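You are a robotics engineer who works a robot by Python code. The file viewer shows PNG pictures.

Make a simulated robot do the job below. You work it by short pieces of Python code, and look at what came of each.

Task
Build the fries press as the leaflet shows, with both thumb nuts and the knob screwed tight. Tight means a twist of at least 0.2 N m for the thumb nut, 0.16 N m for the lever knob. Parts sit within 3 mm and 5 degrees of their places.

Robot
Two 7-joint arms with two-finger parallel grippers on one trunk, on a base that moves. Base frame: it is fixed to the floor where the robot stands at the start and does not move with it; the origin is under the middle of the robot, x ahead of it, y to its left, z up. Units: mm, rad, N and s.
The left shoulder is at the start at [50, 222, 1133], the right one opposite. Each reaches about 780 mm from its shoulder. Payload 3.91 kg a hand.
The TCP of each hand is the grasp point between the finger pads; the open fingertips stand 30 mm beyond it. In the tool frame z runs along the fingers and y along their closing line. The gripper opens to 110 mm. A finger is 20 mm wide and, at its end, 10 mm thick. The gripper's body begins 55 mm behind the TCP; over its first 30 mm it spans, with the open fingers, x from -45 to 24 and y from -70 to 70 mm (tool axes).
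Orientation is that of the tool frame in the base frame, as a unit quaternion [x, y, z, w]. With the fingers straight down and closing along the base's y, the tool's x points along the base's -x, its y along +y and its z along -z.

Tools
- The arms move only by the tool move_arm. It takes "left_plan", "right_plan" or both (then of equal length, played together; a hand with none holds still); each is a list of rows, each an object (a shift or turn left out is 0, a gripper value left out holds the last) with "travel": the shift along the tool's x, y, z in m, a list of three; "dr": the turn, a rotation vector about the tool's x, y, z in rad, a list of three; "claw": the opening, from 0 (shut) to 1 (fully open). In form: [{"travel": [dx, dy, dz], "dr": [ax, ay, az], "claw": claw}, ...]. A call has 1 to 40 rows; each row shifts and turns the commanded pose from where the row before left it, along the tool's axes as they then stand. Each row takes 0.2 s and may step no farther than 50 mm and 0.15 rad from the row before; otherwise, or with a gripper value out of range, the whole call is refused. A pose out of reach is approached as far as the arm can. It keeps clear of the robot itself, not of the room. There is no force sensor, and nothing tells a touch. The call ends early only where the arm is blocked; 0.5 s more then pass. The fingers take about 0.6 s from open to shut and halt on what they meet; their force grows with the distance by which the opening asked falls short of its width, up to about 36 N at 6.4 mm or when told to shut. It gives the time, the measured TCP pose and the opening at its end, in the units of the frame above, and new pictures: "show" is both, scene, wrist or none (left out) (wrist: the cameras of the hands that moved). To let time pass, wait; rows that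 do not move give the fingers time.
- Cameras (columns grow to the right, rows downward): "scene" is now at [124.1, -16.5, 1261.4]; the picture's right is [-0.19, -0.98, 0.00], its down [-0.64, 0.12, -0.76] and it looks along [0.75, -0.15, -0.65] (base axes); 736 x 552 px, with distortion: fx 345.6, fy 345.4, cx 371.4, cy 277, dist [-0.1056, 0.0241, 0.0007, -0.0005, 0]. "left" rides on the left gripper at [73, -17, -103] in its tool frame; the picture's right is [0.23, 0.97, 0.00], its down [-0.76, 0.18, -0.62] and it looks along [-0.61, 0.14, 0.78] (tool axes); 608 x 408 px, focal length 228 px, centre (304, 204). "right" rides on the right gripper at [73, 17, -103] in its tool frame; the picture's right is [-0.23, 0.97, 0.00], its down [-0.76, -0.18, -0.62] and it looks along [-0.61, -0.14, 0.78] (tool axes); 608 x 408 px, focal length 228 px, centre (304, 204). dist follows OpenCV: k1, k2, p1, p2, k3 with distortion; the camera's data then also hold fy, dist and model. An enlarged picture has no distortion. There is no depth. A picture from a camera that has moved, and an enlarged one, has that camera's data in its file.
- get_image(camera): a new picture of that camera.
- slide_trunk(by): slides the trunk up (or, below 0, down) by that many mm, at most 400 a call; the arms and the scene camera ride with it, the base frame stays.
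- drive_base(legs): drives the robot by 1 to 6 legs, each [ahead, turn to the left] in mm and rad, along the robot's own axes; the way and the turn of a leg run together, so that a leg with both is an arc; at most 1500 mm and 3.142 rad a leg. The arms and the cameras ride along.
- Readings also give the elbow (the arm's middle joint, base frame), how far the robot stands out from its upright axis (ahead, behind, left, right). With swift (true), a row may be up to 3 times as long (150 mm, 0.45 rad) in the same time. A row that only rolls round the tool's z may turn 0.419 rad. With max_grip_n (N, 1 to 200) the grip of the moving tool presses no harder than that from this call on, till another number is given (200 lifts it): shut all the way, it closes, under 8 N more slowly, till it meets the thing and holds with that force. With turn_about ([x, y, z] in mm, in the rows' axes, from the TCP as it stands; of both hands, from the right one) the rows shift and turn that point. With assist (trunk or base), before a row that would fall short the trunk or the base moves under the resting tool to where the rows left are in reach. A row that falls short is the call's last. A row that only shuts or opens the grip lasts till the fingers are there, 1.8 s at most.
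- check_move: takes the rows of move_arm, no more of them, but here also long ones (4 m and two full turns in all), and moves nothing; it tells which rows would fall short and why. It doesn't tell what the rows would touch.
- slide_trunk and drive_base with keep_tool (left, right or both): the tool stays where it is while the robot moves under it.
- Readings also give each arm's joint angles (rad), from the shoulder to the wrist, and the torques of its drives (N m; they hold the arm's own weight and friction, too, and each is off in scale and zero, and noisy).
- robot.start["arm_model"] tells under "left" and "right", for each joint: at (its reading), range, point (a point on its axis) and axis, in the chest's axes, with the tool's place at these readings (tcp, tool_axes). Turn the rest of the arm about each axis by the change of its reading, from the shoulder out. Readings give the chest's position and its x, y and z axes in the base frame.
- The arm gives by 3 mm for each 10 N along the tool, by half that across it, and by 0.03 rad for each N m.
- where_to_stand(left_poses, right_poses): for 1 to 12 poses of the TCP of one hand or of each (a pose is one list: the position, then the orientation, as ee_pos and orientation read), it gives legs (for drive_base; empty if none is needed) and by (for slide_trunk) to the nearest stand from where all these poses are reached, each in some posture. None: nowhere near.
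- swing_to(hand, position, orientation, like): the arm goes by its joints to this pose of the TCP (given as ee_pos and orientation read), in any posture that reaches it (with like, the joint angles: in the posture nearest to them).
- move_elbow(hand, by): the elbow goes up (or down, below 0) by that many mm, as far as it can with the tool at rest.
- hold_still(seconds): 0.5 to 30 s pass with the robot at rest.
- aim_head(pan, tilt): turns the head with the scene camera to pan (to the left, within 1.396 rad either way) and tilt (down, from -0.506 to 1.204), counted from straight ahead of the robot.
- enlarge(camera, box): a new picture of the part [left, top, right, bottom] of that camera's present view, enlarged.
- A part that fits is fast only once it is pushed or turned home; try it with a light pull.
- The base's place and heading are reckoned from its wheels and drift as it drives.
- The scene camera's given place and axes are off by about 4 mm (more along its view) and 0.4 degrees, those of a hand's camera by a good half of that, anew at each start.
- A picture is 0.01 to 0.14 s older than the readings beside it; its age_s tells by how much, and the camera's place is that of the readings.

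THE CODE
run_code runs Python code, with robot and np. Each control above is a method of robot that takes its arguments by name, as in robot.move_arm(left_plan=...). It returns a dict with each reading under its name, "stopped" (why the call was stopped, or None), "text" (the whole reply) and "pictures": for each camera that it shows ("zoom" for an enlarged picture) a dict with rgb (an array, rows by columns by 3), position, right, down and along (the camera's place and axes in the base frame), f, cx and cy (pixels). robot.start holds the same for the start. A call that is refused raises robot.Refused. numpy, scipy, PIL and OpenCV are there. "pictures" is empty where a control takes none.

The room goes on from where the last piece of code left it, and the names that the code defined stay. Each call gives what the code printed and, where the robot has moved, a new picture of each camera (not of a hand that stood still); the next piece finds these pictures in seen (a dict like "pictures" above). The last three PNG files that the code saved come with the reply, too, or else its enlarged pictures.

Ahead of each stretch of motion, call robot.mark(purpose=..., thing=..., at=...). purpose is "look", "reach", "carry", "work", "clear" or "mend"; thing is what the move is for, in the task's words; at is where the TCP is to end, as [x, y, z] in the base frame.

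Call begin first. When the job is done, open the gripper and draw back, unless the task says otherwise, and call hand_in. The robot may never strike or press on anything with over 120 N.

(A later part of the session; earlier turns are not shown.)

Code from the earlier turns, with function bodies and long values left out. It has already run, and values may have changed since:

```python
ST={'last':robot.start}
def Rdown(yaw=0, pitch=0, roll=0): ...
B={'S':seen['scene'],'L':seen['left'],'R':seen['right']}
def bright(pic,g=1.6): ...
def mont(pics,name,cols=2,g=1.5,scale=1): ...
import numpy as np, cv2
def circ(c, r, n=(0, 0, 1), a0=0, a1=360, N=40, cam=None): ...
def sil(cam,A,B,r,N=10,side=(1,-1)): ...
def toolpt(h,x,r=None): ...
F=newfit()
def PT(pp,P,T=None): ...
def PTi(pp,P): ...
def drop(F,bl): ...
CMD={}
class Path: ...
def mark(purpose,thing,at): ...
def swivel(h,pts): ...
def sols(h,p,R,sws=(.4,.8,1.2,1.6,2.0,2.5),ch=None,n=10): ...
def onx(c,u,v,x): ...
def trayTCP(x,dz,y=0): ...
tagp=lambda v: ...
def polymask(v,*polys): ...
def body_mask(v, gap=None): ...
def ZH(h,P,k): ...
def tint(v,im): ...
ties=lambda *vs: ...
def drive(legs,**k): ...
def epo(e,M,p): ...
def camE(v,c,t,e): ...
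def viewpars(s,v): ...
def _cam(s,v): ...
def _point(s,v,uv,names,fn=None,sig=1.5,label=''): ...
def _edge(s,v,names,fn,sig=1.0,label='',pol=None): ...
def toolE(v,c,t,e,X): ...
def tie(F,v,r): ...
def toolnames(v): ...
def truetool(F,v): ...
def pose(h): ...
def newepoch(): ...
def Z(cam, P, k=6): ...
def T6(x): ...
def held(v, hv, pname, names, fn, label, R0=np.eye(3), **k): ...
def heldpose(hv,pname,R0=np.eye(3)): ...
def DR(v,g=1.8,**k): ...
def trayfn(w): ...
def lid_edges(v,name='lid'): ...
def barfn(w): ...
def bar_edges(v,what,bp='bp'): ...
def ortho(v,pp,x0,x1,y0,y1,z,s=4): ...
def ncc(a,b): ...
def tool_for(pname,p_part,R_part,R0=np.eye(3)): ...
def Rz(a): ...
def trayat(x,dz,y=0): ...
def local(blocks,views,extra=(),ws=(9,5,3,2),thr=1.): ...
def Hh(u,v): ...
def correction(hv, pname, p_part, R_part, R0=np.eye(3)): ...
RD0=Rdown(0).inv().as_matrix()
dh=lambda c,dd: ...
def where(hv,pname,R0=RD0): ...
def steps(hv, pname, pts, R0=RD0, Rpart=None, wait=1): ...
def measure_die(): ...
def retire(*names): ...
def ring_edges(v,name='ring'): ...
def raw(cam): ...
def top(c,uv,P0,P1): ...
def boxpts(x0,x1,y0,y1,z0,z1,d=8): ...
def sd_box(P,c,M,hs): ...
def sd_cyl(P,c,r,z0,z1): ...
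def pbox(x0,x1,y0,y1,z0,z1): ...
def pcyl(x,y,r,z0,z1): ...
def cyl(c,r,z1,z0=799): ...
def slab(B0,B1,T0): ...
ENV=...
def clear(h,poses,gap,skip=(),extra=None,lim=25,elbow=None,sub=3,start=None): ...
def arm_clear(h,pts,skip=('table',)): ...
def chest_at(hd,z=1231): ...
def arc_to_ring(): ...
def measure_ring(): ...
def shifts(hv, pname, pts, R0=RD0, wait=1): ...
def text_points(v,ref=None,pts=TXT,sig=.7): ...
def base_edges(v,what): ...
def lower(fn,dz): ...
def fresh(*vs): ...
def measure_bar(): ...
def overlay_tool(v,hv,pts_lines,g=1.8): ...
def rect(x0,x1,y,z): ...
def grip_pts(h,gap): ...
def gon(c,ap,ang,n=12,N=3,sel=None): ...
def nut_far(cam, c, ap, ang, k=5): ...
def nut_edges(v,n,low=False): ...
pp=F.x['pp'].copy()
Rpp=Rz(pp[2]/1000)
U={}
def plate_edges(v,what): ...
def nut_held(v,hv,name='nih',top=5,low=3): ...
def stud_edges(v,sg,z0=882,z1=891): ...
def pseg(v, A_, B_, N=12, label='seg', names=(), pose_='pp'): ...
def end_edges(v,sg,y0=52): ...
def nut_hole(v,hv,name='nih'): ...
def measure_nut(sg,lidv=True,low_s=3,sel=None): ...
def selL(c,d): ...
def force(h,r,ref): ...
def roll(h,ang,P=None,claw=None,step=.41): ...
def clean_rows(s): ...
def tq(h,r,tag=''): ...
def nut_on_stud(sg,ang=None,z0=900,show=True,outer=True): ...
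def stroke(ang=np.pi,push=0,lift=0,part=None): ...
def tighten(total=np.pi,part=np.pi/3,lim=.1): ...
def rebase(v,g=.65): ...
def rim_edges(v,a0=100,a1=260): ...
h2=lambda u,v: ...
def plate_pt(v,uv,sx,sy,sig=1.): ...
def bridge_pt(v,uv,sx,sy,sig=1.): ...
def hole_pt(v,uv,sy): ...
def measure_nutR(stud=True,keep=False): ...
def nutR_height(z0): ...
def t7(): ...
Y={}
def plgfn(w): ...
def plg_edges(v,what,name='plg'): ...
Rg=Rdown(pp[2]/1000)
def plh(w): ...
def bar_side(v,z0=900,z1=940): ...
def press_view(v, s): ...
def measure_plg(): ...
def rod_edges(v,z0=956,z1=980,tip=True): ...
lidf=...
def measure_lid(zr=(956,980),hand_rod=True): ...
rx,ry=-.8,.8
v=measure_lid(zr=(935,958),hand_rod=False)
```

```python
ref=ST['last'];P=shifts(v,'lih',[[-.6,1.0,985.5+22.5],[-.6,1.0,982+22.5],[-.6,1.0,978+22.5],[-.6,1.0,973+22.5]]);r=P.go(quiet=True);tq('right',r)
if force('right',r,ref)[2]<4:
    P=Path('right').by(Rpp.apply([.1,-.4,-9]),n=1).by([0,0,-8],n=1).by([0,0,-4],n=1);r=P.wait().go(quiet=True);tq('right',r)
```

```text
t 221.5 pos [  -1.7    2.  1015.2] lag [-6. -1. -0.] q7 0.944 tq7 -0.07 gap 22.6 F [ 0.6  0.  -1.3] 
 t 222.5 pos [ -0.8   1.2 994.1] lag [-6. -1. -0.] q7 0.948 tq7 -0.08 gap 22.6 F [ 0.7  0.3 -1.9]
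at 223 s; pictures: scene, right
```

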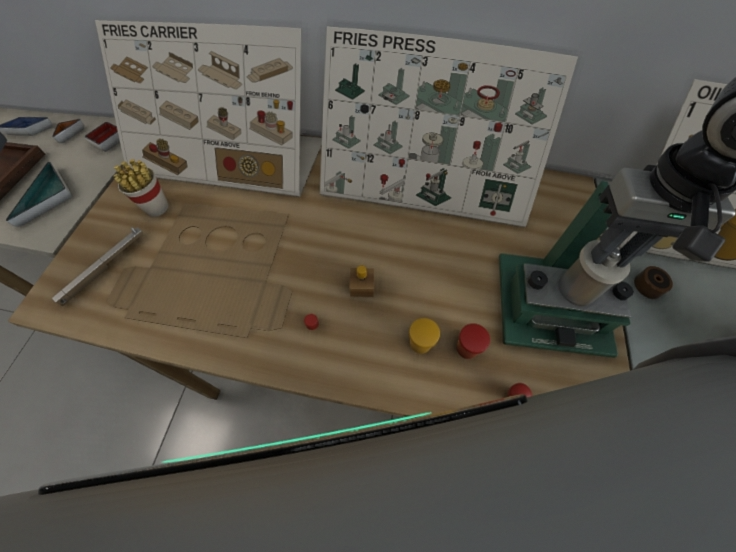

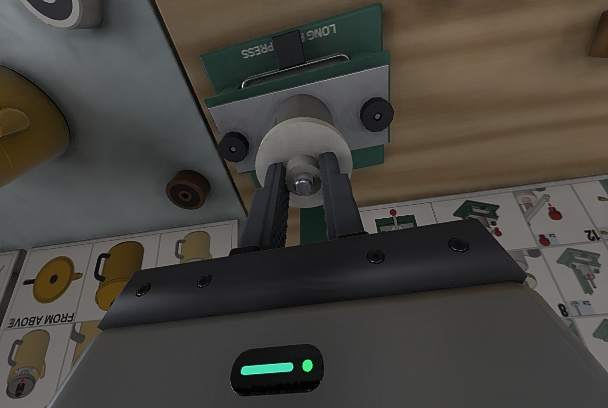

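```python
def measure_lid2():
    v=ZH('right',PT(pp,[-15,0,900]),2.2);vh=ZH('right',toolpt('right',[0,0,36]),2.6);s=Z('scene',PT(pp,[-10,0,925]),3.6);s2=Z('scene',PT(pp,[0,0,950]),6);fresh(v,s)
    drop(F,[b for b in F.blocks if 'lih' in b['names']]);F.par('lih',F.x['lih'],[2,1,2,30,30,1e-6])
    nt=[held(vh,v,'lih',['lidd'],lidf[w],'lid'+w,RD0) for w in ('top',)]+[held(s2,v,'lih',['lidd'],lidf[w],'lid'+w,RD0) for w in ('near',)]
    new=plate_edges(v,'F L R')+text_points(v)+text_points(s)+plate_edges(s,'L_')+bar_side(s,895,925)
    local(new,[v,s],[],ws=(10,5,3));local(new+nt,[v,s],['lih'],ws=(8,5,3,2));F.report(new+nt,lim=.6);F.show('lih');p,R=where(v,'lih');print('lid foot',PTi(pp,p+R.apply([0,0,-22.5])))
    mont([DR(vh),DR(s2)],'a.png',cols=2);return v
v=measure_lid2()
```

```text
right222.5 plR 11 / 16 med|r| 0.74 mean 0.41
lih [-0.969 -0.169 18.799  3.186 -3.687  0.   ] +- [ 0.23  0.22  0.47 12.14  9.69  0.  ]
lih in press frame [ -0.123   1.196 975.059] tilt [ 0.002 -0.005  0.001]
lid foot [ -0.018   1.245 952.56 ]
at 223 s; pictures: a.png
```

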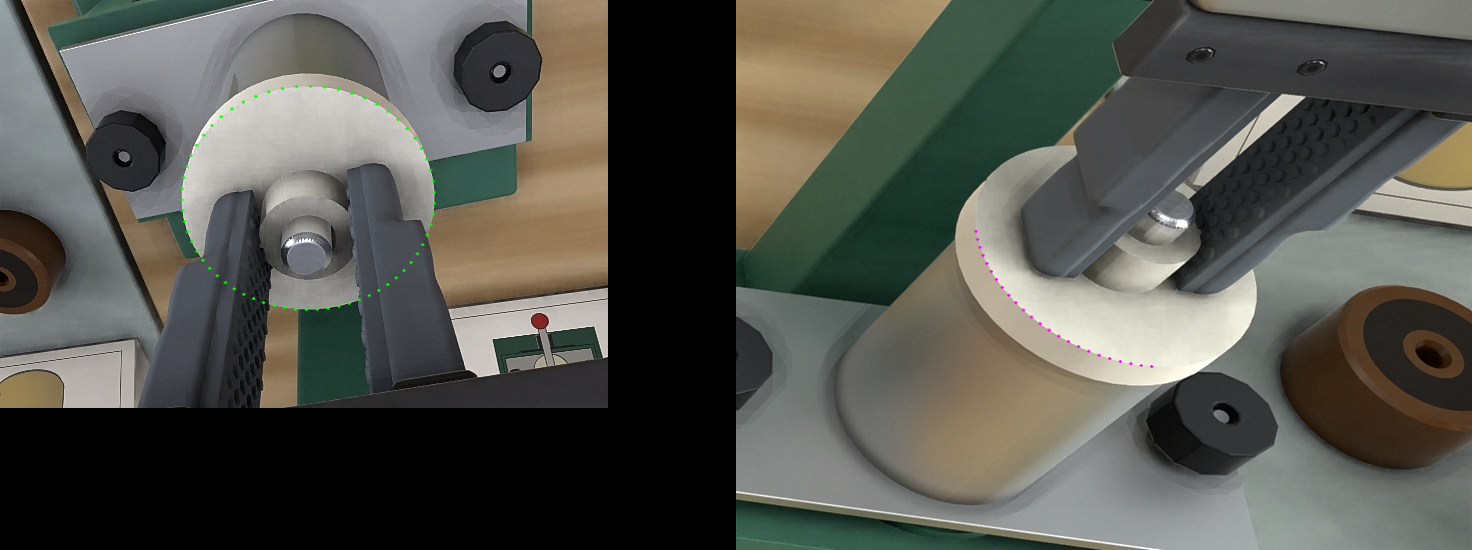

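```python
ref=ST['last'];zf=952.56
P=Path('right').by(Rpp.apply([-.3,-.8,-1]),n=1).by([0,0,-3],n=1).by([0,0,-3],n=1).wait();r=P.go(quiet=True);zf-=7;tq('right',r,'%.1f'%zf)
for k in range(3):
    if force('right',r,ref)[2]>6: break
    r=Path('right').by([0,0,-2],n=1).wait().go(quiet=True);zf-=2;tq('right',r,'%.1f'%zf)
```

```text
945.6 t 223.4 pos [ -1.9  -0.6 987.8] lag [-4. -2. -0.] q7 0.948 tq7 0.01 gap 22.6 F [-0.1  0.2  0.8] 
943.6 t 223.9 pos [ -2.9   1.1 984.9] lag [-4. -0. -0.] q7 0.949 tq7 -0.05 gap 22.6 F [ 0.1 -0.   0.8] 
941.6 t 224.4 pos [ -2.9   1.1 984.9] lag [-4. -0. -0.] q7 0.948 tq7 -0.03 gap 22.6 F [ 0.  -0.4  4.5] 
939.6 t 224.9 pos [ -2.9   1.1 984.9] lag [-4. -0. -0.] q7 0.948 tq7 -0.02 gap 22.6 F [-0.5 -1.4  9.5]
at 225 s; pictures: scene, right
```

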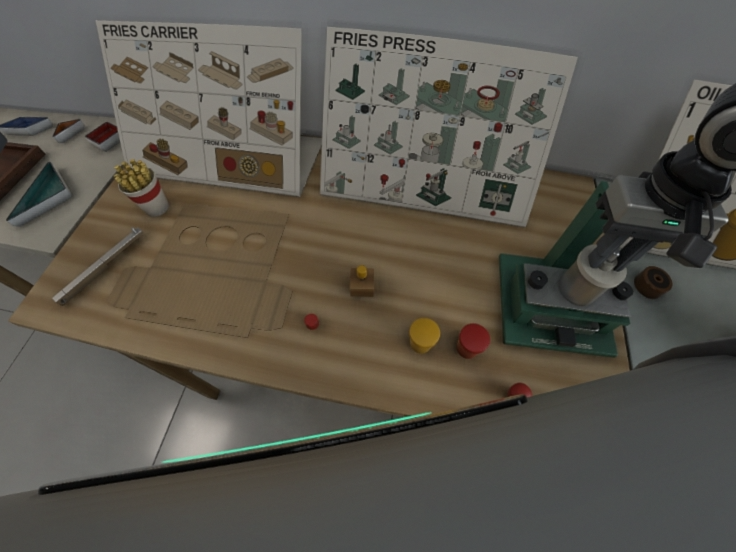

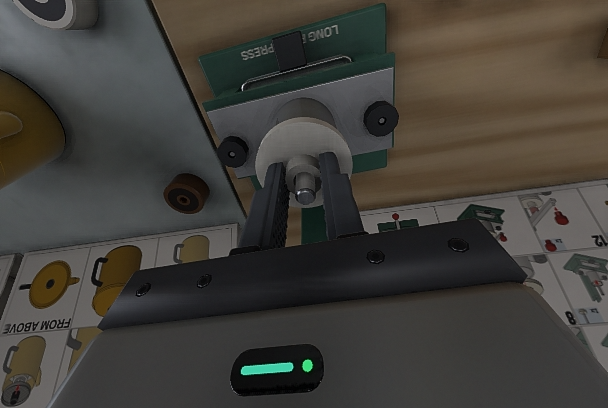

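```python
v=measure_lid2()
```

```text
right224.9 plR 10 / 16 med|r| 0.70 mean 0.52
lih [-0.918 -0.237 18.839 -0.507 -6.81   0.   ] +- [ 0.24  0.22  0.47 12.48  9.86  0.  ]
lih in press frame [ -1.004   0.228 965.835] tilt [ 0.004 -0.007  0.001]
lid foot [ -0.841   0.324 943.336]
at 225 s; pictures: a.png
```

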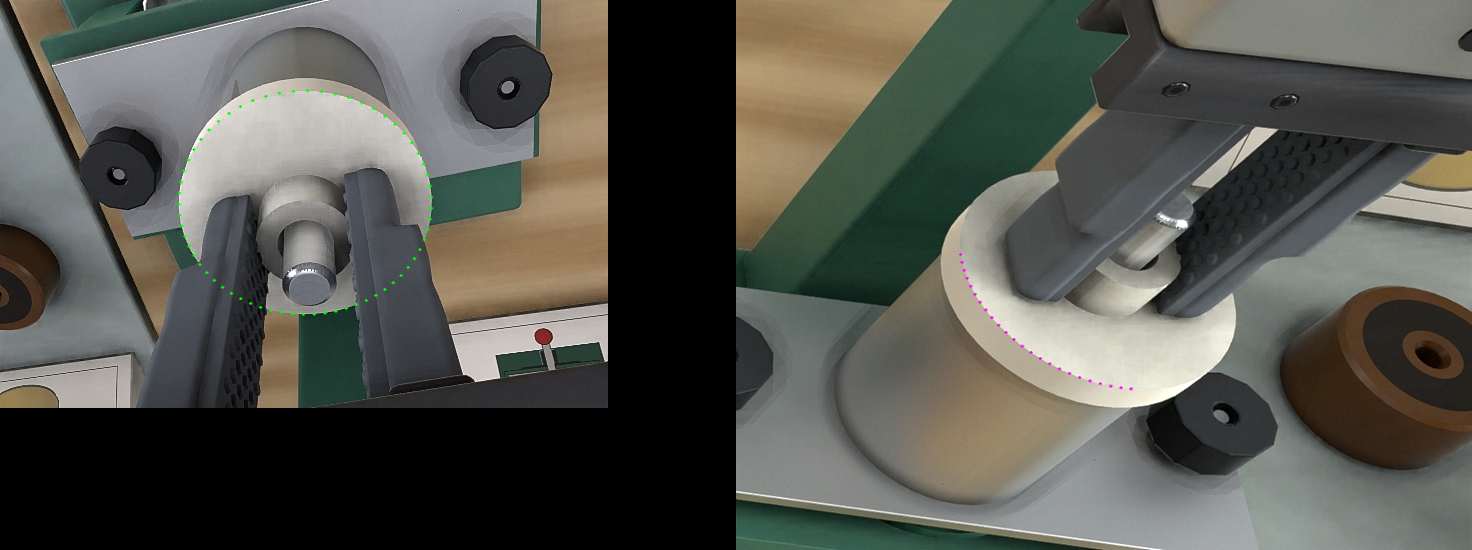

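```python
drop(F,[b for b in F.blocks if 'lih' in b['names']]);ENV['lidOn']=pcyl(0,0,32.5,943,953);ENV['boss']=pcyl(0,0,12,953,966)
F.par('capd',[10,19.5,1.2])
capf=dict(far=lambda c,d:circ([0,0,-d[2]*.45],d[0]-d[2]*.2,a0=115,a1=245,N=16,cam=c),side=lambda c,d:sil(c,[0,0,-d[1]+2],[0,0,-2.5],d[0],N=8),foot=lambda c,d:circ([0,0,-d[1]],d[0],a0=-65,a1=65,N=16,cam=c))
def cap_edges(v,what,name='cap'):
    def mk(w):
        def fn(cam,p,d):
            P,T=capf[w](cam-p,d);return P+p,T
        return fn
    return [F.edge(v,[name,'capd'],mk(w),label='cap'+w) for w in what.split()]
F.prior['capd']=(F.x['capd'].copy(),np.array([2,3,1e-6]))
nc=sum([cap_edges(x,'far side foot') for x in (B['Scap'],B['Lcap'],B['Rcap'],Y['Scap'],Y['R'])],[])+cap_edges(U['Rcap'],'far')
local(nc,[],['cap','capd'],ws=(8,5,3,2));F.report(nc,lim=.6);F.show('cap','capd')
P=Path('right').grip(40/110).by([0,0,16],n=1).by([0,0,26],n=1);mark('clear','lid',P.end[0]);r=P.go(quiet=True)
cp=F.x['cap'].copy();gC=cp+[0,0,30-13];Rc=Rdown(0.45)
P=Path('right').curve(gC+[0,0,32],Rc,v0=Rpp.apply([-10,80,35]),v1=(0,-40,130),step=44,claw=36/110,ease=(0,1)).wait()
clear('right',P.P+[(gC,Rc)],40,skip=('cap','table'),start=CMD['right']);mark('reach','cap',gC)
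if 'short' not in P.check()['text']: r=P.go()
```

```text
left16.0 capside 16 / 16 med|r| 0.94 mean 0.22
  scene197.4 capfar 16 / 16 med|r| 0.61 mean 0.46
cap [ 665.369 -190.939  817.232] +- [0.04 0.04 0.13]
capd [10.824 17.961  1.2  ] +- [0.04 0.21 0.  ]
clearance: finger-rod 12 (row 0)
13 rows: every row is in reach
t 229.1 right [ 664.155 -190.825  864.3  ] err [-1.2  0.1 -1.9] [-2.  2. -2.] gap 36.4 
  q [1.073, 0.164, -1.627, 1.667, 1.07, -1.487, 1.604] tq [10.79, -1.36, 4.95, 2.53, -0.17, 0.03, 0.01] elbow [783.1, -451.1, 1087.2] chest z 1230.1 stopped: None
at 229 s; pictures: scene, right
```

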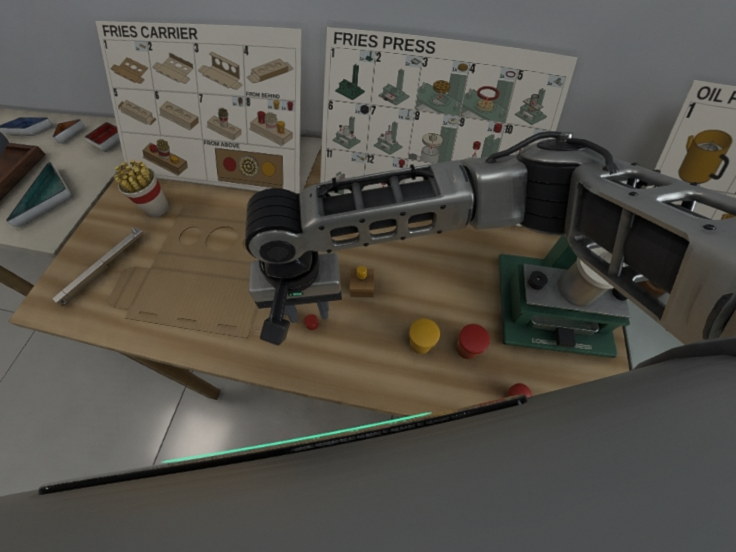

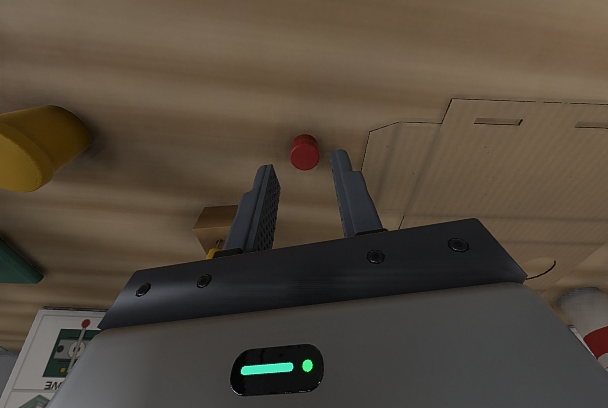

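```python
B2={};B2['R']=ZH('right',cp-[0,0,8],6);B2['Rpin']=Z('right',F.x['pin']-[0,0,15],4.5);B2['S']=Z('scene',PT(pp,[-10,0,925]),3.6);B2['Srod']=Z('scene',PT(pp,[0,0,965]),6)
new=cap_edges(B2['R'],'far side foot');local(new,[B2['R']],ws=(25,14,8,4,2));F.report(new);p,R=truetool(F,B2['R']);print(p,CMD['right'][0])
drop(F,[b for b in F.blocks if 'rodp' in b['names']]);F.par('rodp',PT(pp,[-.7,.6,983.9]),[.7,.7,.4])
ns=text_points(B2['S'])+plate_edges(B2['S'],'L_')+bar_side(B2['S'],895,925);local(ns,[B2['S']],ws=(10,5,3))
F.par('lid2',PT(pp,[-.9,.3,965.8]),[1,1,.5]);nl=[F.edge(B2['Srod'],['lid2','lidd'],lambda c,p,d:circ(p-[0,0,d[3]],d[2],N=48),label='lidTop')]
nr=rod_edges(B2['Srod'],970,980);local(nr+nl,[],['rodp','lid2'],ws=(8,5,3));F.report(ns+nr+nl,lim=.5);print('rod',PTi(pp,F.x['rodp']),'lid',PTi(pp,F.x['lid2']))
mont([DR(B2['R']),DR(B2['Srod'])],'a.png')
```

```text
right229.1 capfar 16 / 16 med|r| 0.33 mean -0.05
  right229.1 capside 16 / 16 med|r| 0.61 mean -0.67
  right229.1 capfoot 16 / 16 med|r| 0.30 mean -0.09
[ 665.524 -191.755  865.213] [ 665.369 -190.939  866.232]
  scene229.1 rodTip 1 / 10 med|r| 4.02 mean -4.02
  scene229.1 lidTop 24 / 48 med|r| 0.66 mean -0.49
rod [ -0.434   0.396 984.028] lid [ -0.86    0.343 965.835]
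at 229 s; pictures: a.png
```

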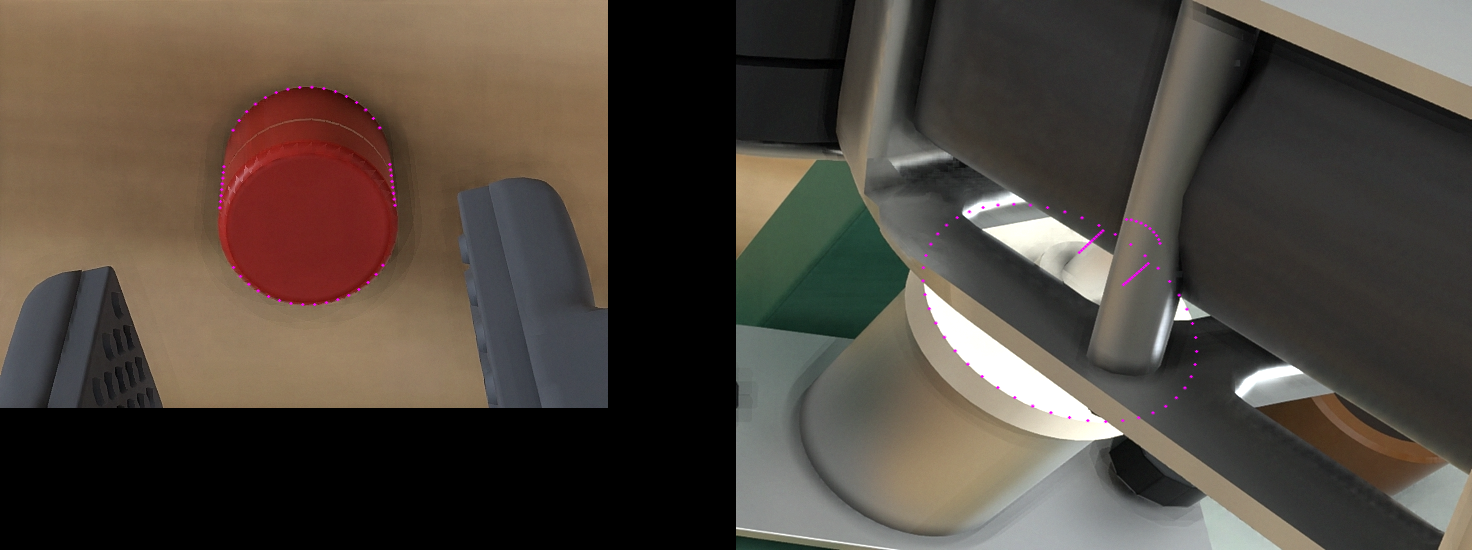

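```python
drop(F,nr+nl);F.par('rodp',PT(pp,[-.7,.6,983.9]),[.7,.7,.4]);F.par('lid2',PT(pp,[-.9,.3,965.8]),[1,1,.5])
rebase(B2['R']);P=Path('right')
for dz in (19,6,0): P.line(gC+[0,0,dz],Rc,n=1,claw=32/110)
mark('reach','cap',gC);r=P.wait().grip(0).go();retire('cap');ENV.pop('cap',None)
hC=gC[2]-799;rp=F.x['rodp'].copy();tC=np.array([rp[0],rp[1],984+hC])
cappts=[('cap',np.vstack([circ([0,0,z],11,N=12)[0] for z in (hC,hC-18)]+[circ([0,0,hC],4,N=6)[0]]),0)]
P=Path('right').by([0,0,10],n=1).by([0,0,30],n=1).curve(tC+[0,0,14],Rg,v0=Rpp.apply([-5,0,135]),v1=Rpp.apply([-10,125,65]),step=40,ease=(0,1)).wait()
clear('right',P.P[1:],22,extra=cappts,skip=('table',));mark('carry','cap',tC-[0,0,10])
if 18<r['right_finger_gap']<23 and 'short' not in P.check()['text']: r=P.go()
```

```text
t 230.6 right [ 664.755 -191.324  834.3  ] err [-0.6 -0.4  0.1] [-2. -2. -2.] gap 20.9 
  q [1.025, 0.15, -1.658, 1.599, 1.018, -1.431, 1.58] tq [10.3, -1.76, 4.78, 2.28, 0.02, 0.03, -0.1] elbow [773.8, -451.9, 1073.9] chest z 1230.1 stopped: None
clearance: cap-rod 14 (row 14), finger-rod 20 (row 14)
17 rows: every row is in reach
t 234.4 right [ 816.621 -575.419 1031.7  ] err [-1.8 -1.1 -1.5] [-4. -0.  2.] gap 20.9 
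  q [1.124, 1.721, -1.19, 2.306, 1.58, -1.478, 0.934] tq [3.7, 5.04, 4.05, -0.54, -0.12, 0.02, -0.09] elbow [673.8, -823.8, 1247.1] chest z 1230.1 stopped: None
at 234 s; pictures: scene, right
```

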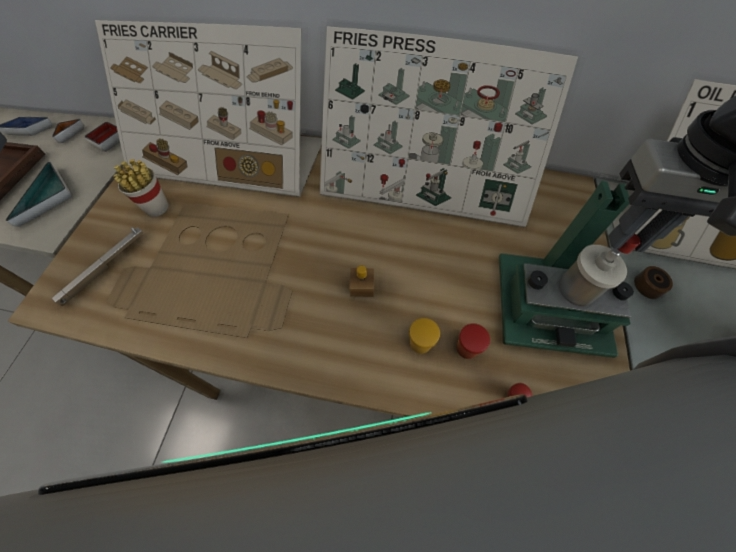

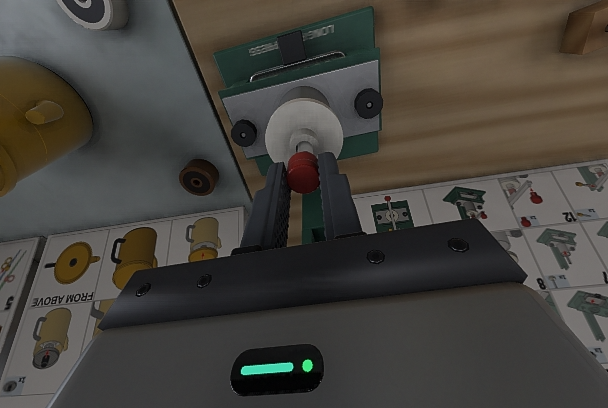

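```python
F.par('cih',[0,0,17,0,0,0],[2,1,2,8,8,1e-6])
def measure_cap(zr=(968,980),zh=(967,975),tip=False):
    v=ZH('right',PT(pp,[-15,0,900]),2.3);vh=ZH('right',toolpt('right',[0,0,42]),3.5);s=Z('scene',PT(pp,[-10,0,925]),3.6);s2=Z('scene',PT(pp,[0,0,985]),6);fresh(v,s)
    drop(F,[b for b in F.blocks if 'cih' in b['names']]);F.par('cih',F.x['cih'],[2,1,2,8,8,1e-6]);F.prior['cih'][0][3:]=0
    nt=[held(vh,v,'cih',['capd'],capf[w],'cap'+w,RD0) for w in ('far','foot')]+[held(s2,v,'cih',['capd'],lambda c,d:circ([0,0,-d[1]],d[0],a0=5,a1=75,N=12,cam=c),'capfoot',RD0)]
    new=plate_edges(v,'F L R')+text_points(v)+text_points(s)+plate_edges(s,'L_')+bar_side(s,895,925)
    nl=[F.edge(x,['lid2','lidd'],lambda c,p,d:circ(p-[0,0,d[3]],d[2],a0=-60,a1=60,N=32,cam=c),label='lidTop') for x in (vh,s2)]
    nr=(rod_edges(s2,*zr,tip=tip) if zr else [])+(rod_edges(vh,*zh,False) if zh else [])
    local(new,[v,s],[],ws=(10,5,3));local(new+nt+nr+nl,[v,s],['cih','rodp','lid2'],ws=(10,6,3,2));F.report(new+nt+nr+nl,lim=.6);F.show('cih');p,R=where(v,'cih');print('cap foot',PTi(pp,p+R.apply([0,0,-18])),'rod',PTi(pp,F.x['rodp']),'lid',PTi(pp,F.x['lid2']))
    mont([DR(vh),DR(s2)],'a.png',cols=2);return v
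v=measure_cap()
```

```text
cih [ 0.021 -0.149 18.013 -0.669 -0.835  0.   ] +- [0.31 0.19 0.46 7.81 7.87 0.  ]
cih in press frame [  -2.34    -0.214 1013.918] tilt [ 0.005 -0.    -0.002]
cap foot [ -2.332  -0.119 995.918] rod [ -0.925   0.908 983.9  ] lid [ -0.904   0.122 965.711]
at 234 s; pictures: a.png
```

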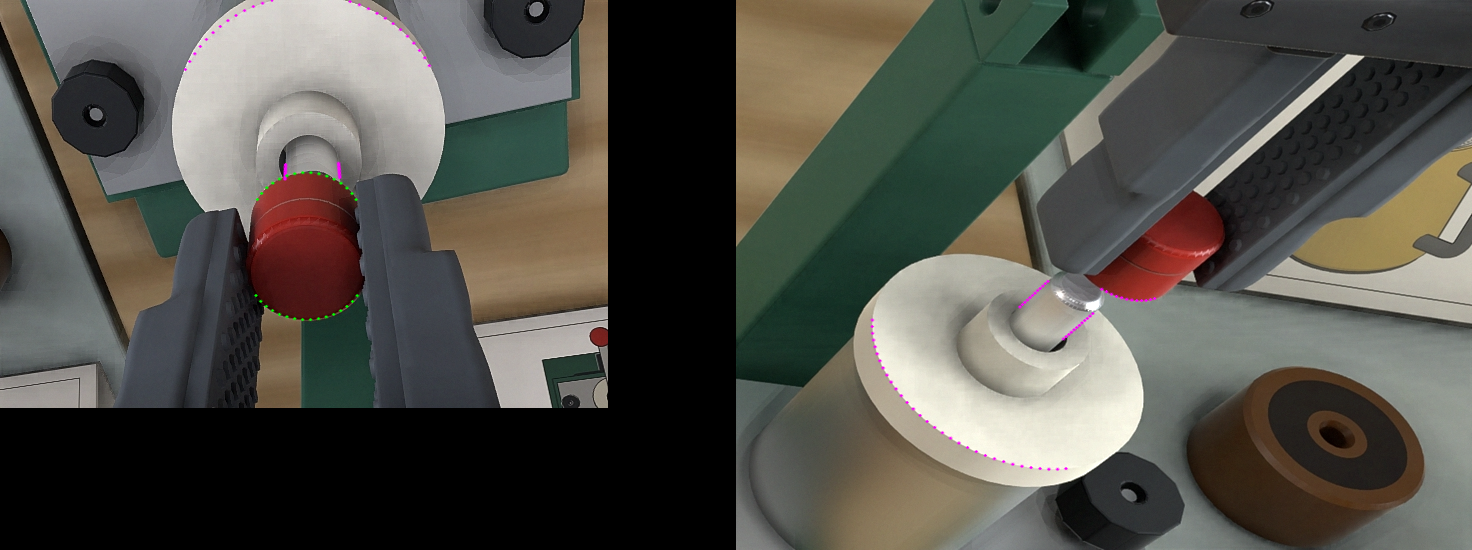

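```python
import inspect
print(pose('right'))
```

```text
(array([ 816.621, -575.419, 1031.7  ]), Rotation.from_matrix(array([[-0.983, -0.182, -0.   ],
                            [-0.182,  0.983,  0.004],
                            [-0.   ,  0.004, -1.   ]])))
at 234 s; pictures: none, as the robot has not moved
```

```python
ref=ST['last']
mark('carry','red cap',PT(pp,[-0.9,0.9,1010]))
P=shifts(v,'cih',[[-1.3,0.6,991+18],[-1.1,0.8,987.5+18],[-1.1,0.8,986.3+18]])
r=P.go();tq('right',r)
```

```text
t 235.3 right [ 818.52  -573.818 1023.4  ] err [-1.  -0.7 -0.2] [-4. -0.  2.] gap 20.9 
  q [1.107, 1.712, -1.208, 2.299, 1.557, -1.454, 0.939] tq [3.71, 4.49, 4.56, -0.14, -0.06, -0.03, -0.09] elbow [678.3, -822.1, 1244.6] chest z 1230.1 stopped: None
 t 235.3 pos [  -0.5    1.1 1023.4] lag [-4. -0.  2.] q7 0.939 tq7 -0.09 gap 20.9 F [ 0.5 -0.2 -1.7]
at 235 s; pictures: scene, right
```

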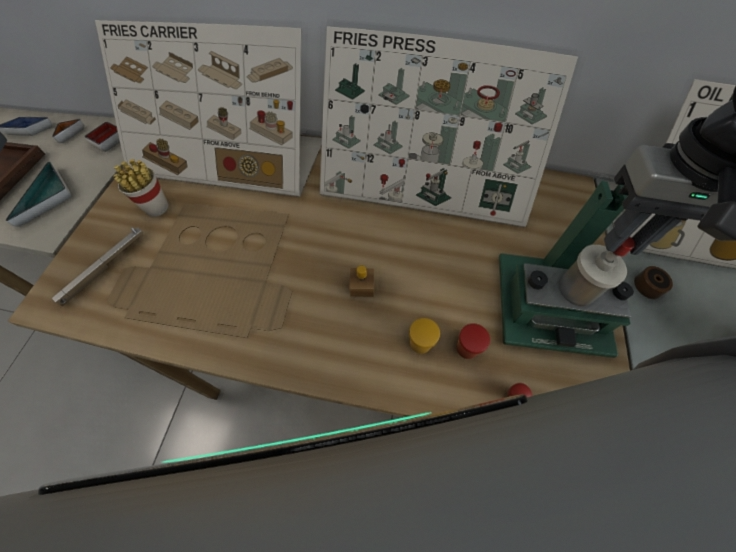

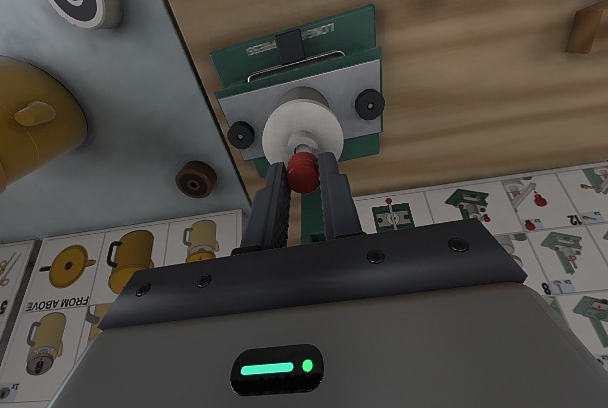

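```python
v=measure_cap(zr=(968,979),zh=None)
```

```text
right235.3 plR 10 / 16 med|r| 0.70 mean 0.24
cih [-0.129 -0.25  18.222  0.024 -0.104  0.   ] +- [0.3  0.18 0.46 7.81 7.88 0.  ]
cih in press frame [  -0.646    0.714 1005.023] tilt [ 0.004  0.    -0.002]
cap foot [ -0.648   0.781 987.023] rod [ -0.928   0.909 983.9  ] lid [ -0.968   0.179 965.789]
at 235 s; pictures: a.png
```

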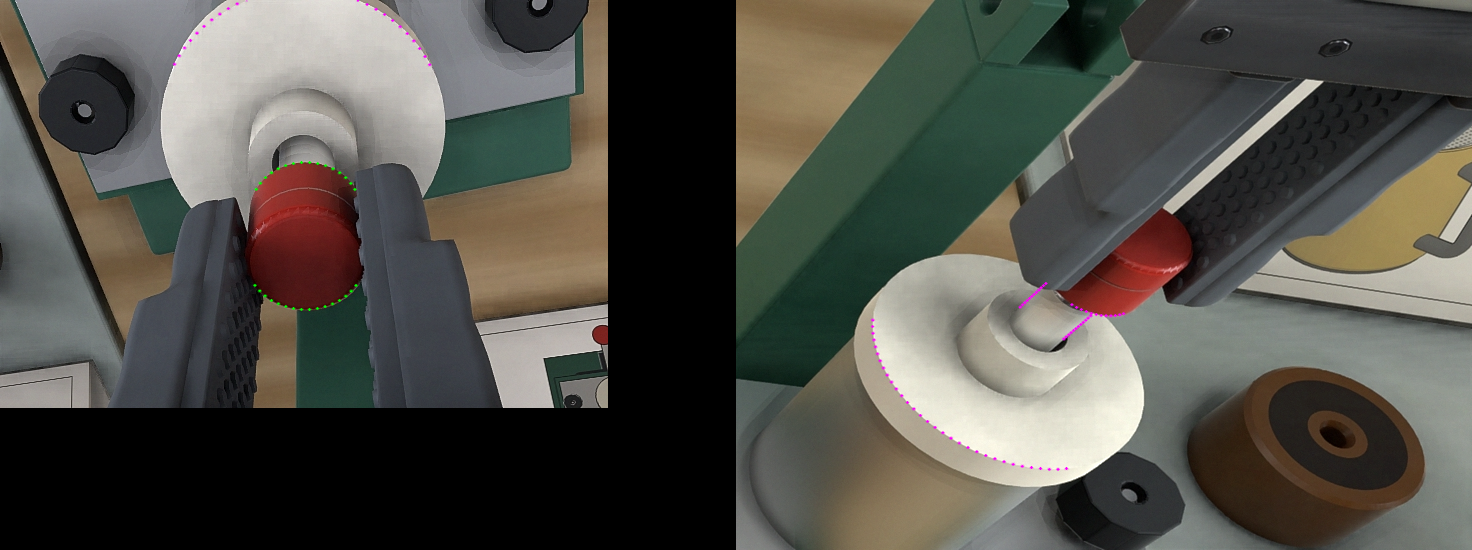

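```python
ref=ST['last']
mark('work','red cap',PT(pp,[-0.9,0.9,1010]))
P=shifts(v,'cih',[[-0.75,0.8,984.5+18],[-0.8,0.8,982+18],[-0.8,0.8,979+18],[-0.8,0.8,976+18]],wait=0)
r=P.go();tq('right',r)
```

```text
t 236.5 right [ 817.921 -574.918 1012.   ] err [-1.4 -1.8 -0.6] [-4. -0.  2.] gap 20.9 
  q [1.086, 1.707, -1.227, 2.295, 1.529, -1.422, 0.941] tq [3.74, 4.63, 4.22, 0.04, -0.15, 0.05, -0.03] elbow [676.6, -824.7, 1246.1] chest z 1230.1 stopped: None
 t 236.5 pos [  -1.3    0.2 1012. ] lag [-4. -0.  2.] q7 0.941 tq7 -0.03 gap 20.9 F [-0.4 -0.2  1.3]
at 236 s; pictures: scene, right
```

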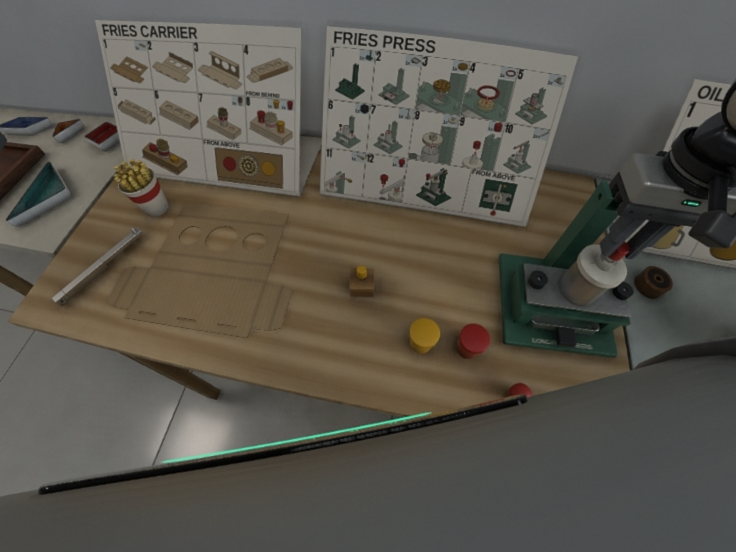

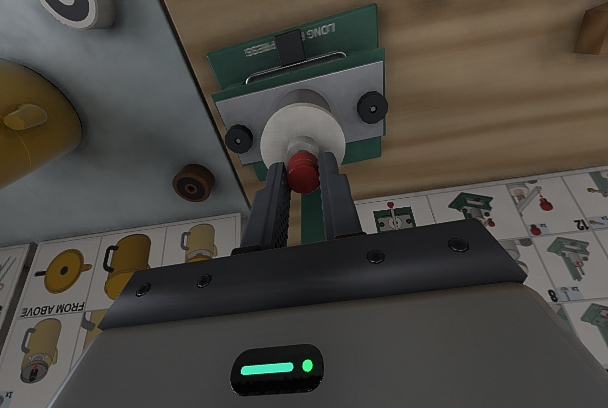

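```python
v=measure_cap(zr=None,zh=None)
```

```text
right236.5 plR 11 / 16 med|r| 1.02 mean 0.25
cih [ 0.205 -0.132 17.641 -0.736 -1.191  0.   ] +- [0.29 0.18 0.44 7.81 7.87 0.  ]
cih in press frame [ -0.983   0.575 995.033] tilt [ 0.006 -0.001 -0.002]
cap foot [ -0.963   0.677 977.034] rod [ -0.928   0.909 983.9  ] lid [ -0.987   0.191 965.787]
at 236 s; pictures: a.png
```

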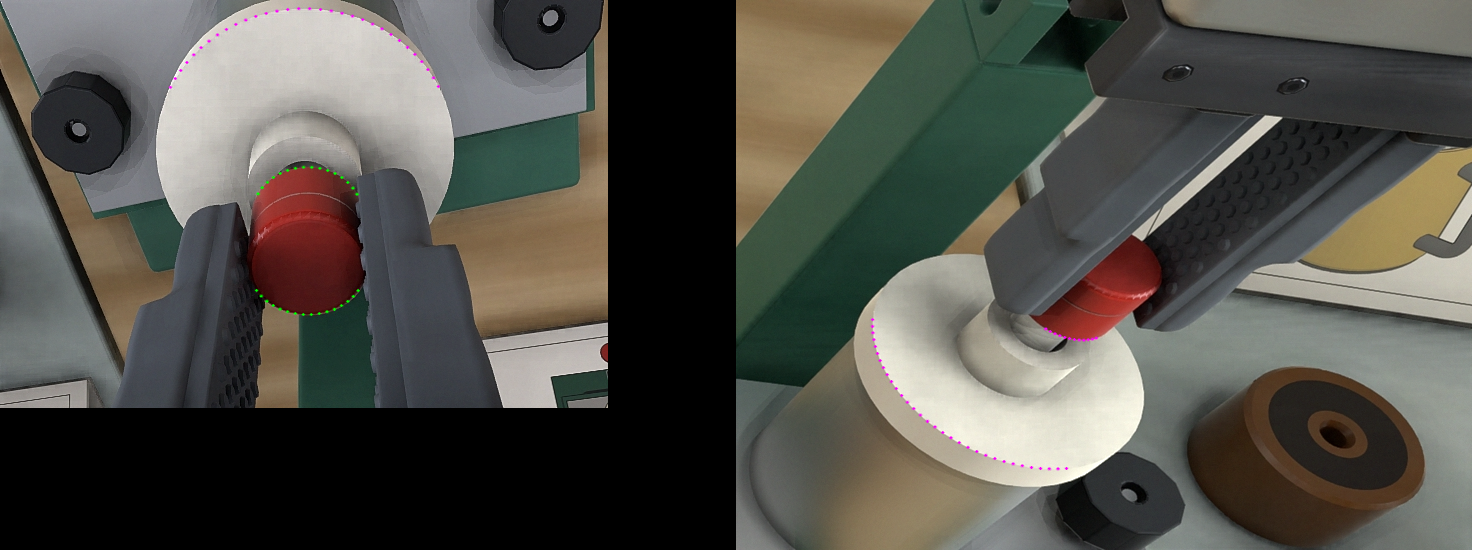

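```python
ims=[]
for box in ([448,118,498,180],[490,122,545,184],[320,160,368,212],[362,165,412,215]):
    e=robot.enlarge(camera='scene',box=box)['pictures']['zoom']['rgb'];ims.append(e)
print([i.shape for i in ims])
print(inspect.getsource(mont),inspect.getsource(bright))
mont([bright(i) for i in ims],'a.png',cols=2)
```

```text
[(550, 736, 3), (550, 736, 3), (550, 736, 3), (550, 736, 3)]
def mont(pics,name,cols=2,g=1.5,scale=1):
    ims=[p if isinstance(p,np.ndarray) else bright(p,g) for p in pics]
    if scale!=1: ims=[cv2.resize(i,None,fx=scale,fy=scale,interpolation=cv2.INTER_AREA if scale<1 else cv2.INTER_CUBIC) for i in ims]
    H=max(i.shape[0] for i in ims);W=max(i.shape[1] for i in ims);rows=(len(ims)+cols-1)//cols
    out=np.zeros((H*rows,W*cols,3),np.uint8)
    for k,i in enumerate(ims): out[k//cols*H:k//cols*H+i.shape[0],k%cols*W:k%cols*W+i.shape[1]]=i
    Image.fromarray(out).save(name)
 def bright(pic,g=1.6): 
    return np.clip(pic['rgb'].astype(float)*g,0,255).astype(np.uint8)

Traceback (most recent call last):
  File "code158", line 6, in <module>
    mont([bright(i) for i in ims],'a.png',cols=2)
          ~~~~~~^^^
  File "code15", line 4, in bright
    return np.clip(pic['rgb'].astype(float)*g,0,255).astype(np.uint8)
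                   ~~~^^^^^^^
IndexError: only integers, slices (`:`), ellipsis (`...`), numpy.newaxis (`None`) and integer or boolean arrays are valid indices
at 236 s; pictures: 623_zoom.png, 624_zoom.png, 625_zoom.png
```

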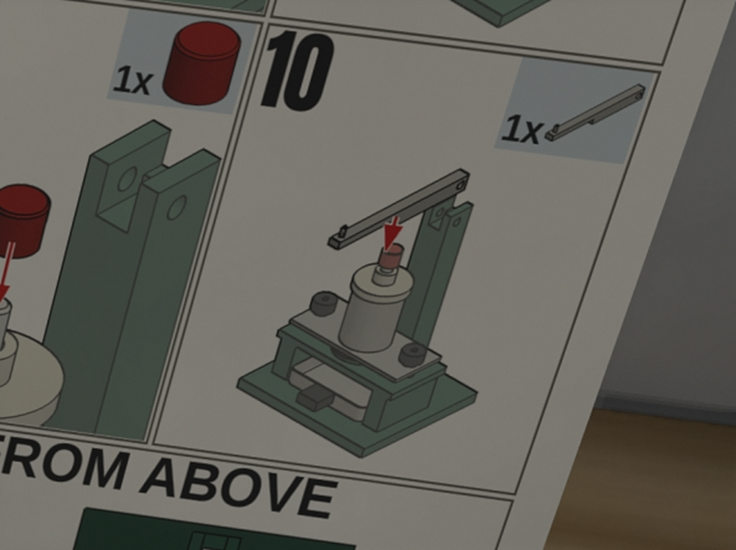

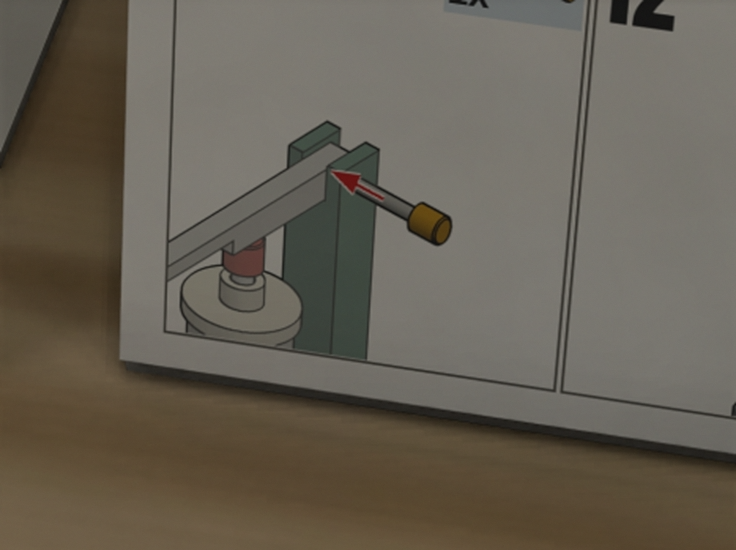

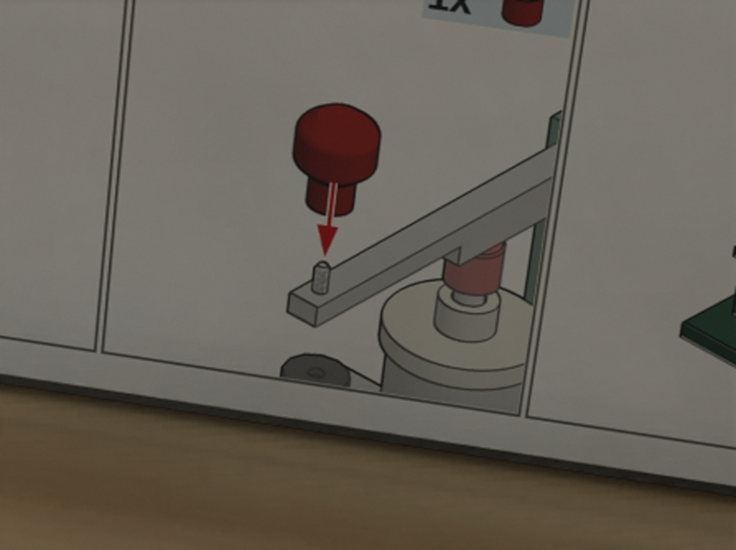

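```python
P=Path('right').by([0,0,-2.5]).by([0,0,-2.5]).wait()
r=P.go();tq('right',r)
```

```text
t 237.1 right [ 818.52  -573.618 1008.3  ] err [-0.8 -0.5  0.7] [-4. -2.  2.] gap 20.9 
  q [1.077, 1.705, -1.236, 2.295, 1.517, -1.408, 0.942] tq [3.05, 4.33, 3.5, 0.07, -0.13, 0.05, -0.01] elbow [676.6, -824.7, 1246.1] chest z 1230.3 stopped: None
 t 237.1 pos [  -0.5    1.3 1008.3] lag [-4. -2.  2.] q7 0.942 tq7 -0.01 gap 20.9 F [-0.3 -0.3  4.2]
at 237 s; pictures: scene, right
```

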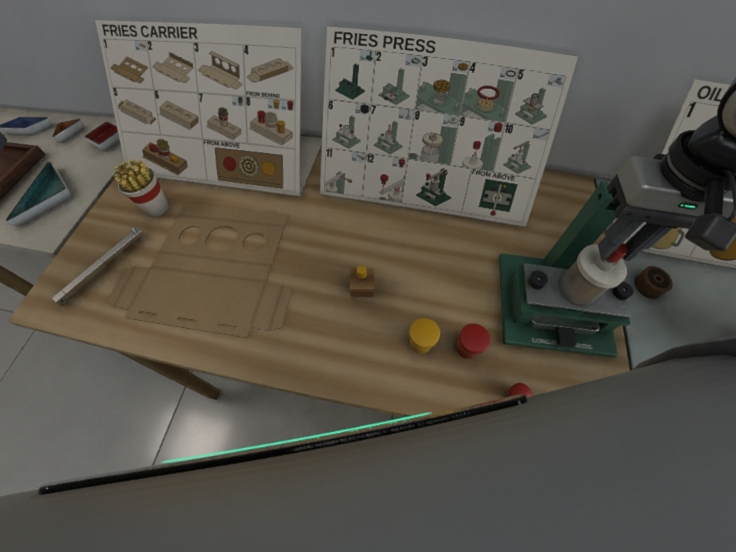

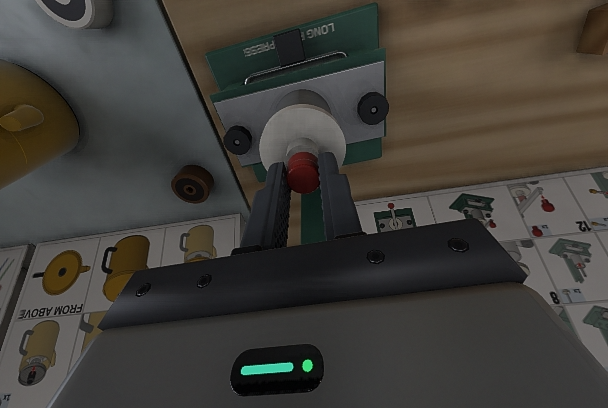

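```python
v=measure_cap(zr=None,zh=None)
```

```text
right237.1 plR 10 / 16 med|r| 1.05 mean 0.46
cih [ 0.113 -0.178 17.801 -0.836 -1.429  0.   ] +- [0.29 0.18 0.44 7.81 7.87 0.  ]
cih in press frame [ -0.777   0.746 991.169] tilt [ 0.006 -0.003 -0.002]
cap foot [ -0.729   0.855 973.169] rod [ -0.928   0.909 983.9  ] lid [ -0.977   0.198 965.779]
at 237 s; pictures: a.png
```

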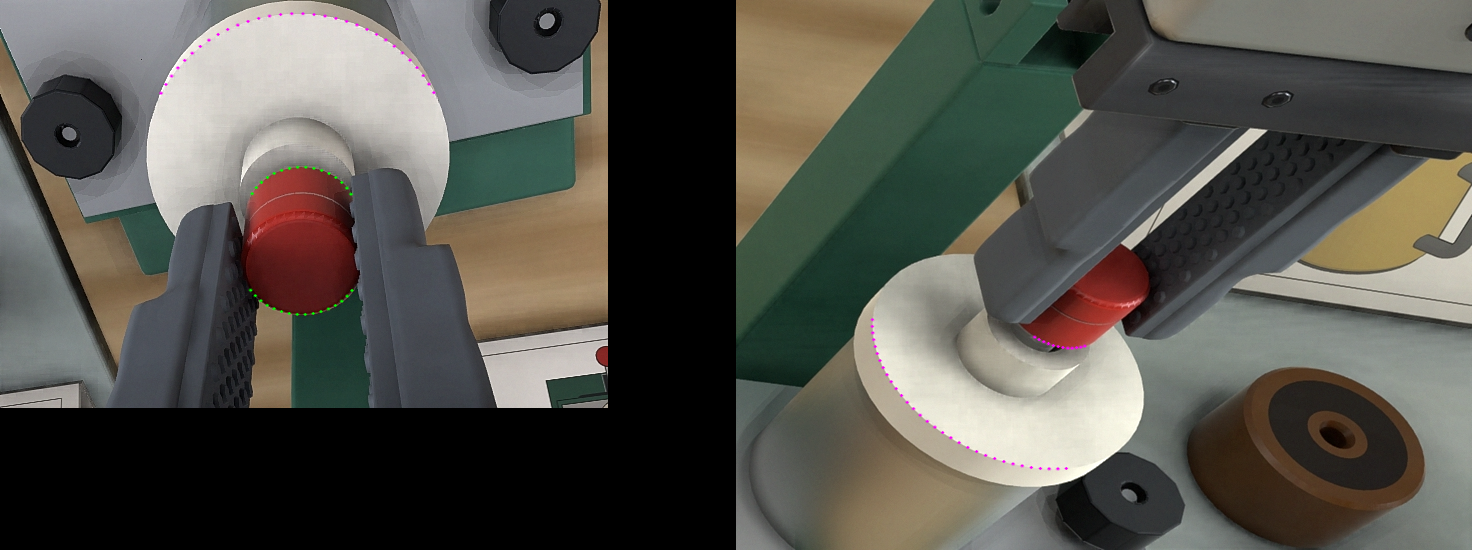

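```python
P=Path('right').by([0,0,-2]).by([0,0,-1.5]).wait()
r=P.go();tq('right',r)
```

```text
t 237.8 right [ 818.72  -573.618 1008.1  ] err [-0.6 -0.5  4. ] [-6. -3.  2.] gap 20.9 
  q [1.075, 1.705, -1.236, 2.292, 1.515, -1.405, 0.941] tq [1.31, 3.9, 1.63, -0.26, -0.33, 0.21, -0.04] elbow [676.6, -824.7, 1246.1] chest z 1228.8 stopped: None
 t 237.8 pos [  -0.3    1.3 1008.1] lag [-6. -3.  2.] q7 0.941 tq7 -0.04 gap 20.9 F [-1.6 -0.6 12.8]
at 238 s; pictures: scene
```

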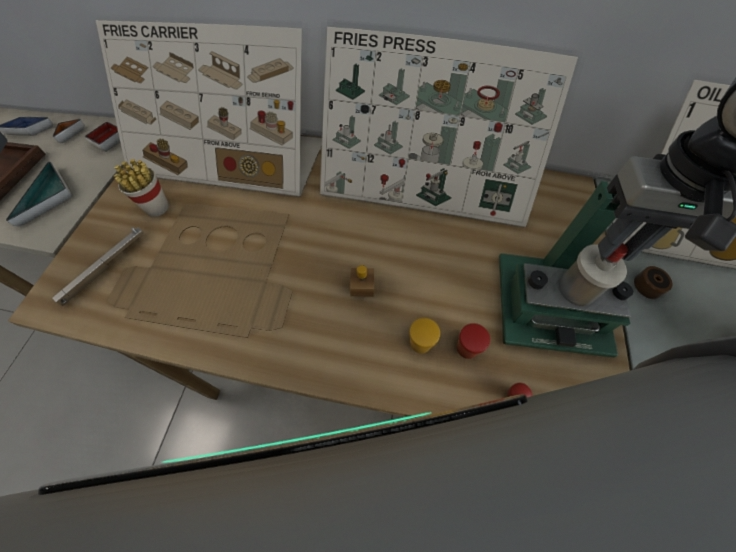

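```python
v=measure_cap(zr=None,zh=None)
```

```text
right237.8 plR 11 / 16 med|r| 1.17 mean 0.37
cih [ 0.149 -0.168 17.71  -0.838 -1.439  0.   ] +- [0.29 0.18 0.44 7.81 7.87 0.  ]
cih in press frame [ -0.601   0.618 991.037] tilt [ 0.007 -0.004 -0.001]
cap foot [ -0.529   0.738 973.037] rod [ -0.928   0.909 983.9  ] lid [ -0.956   0.197 965.754]
at 238 s; pictures: a.png
```

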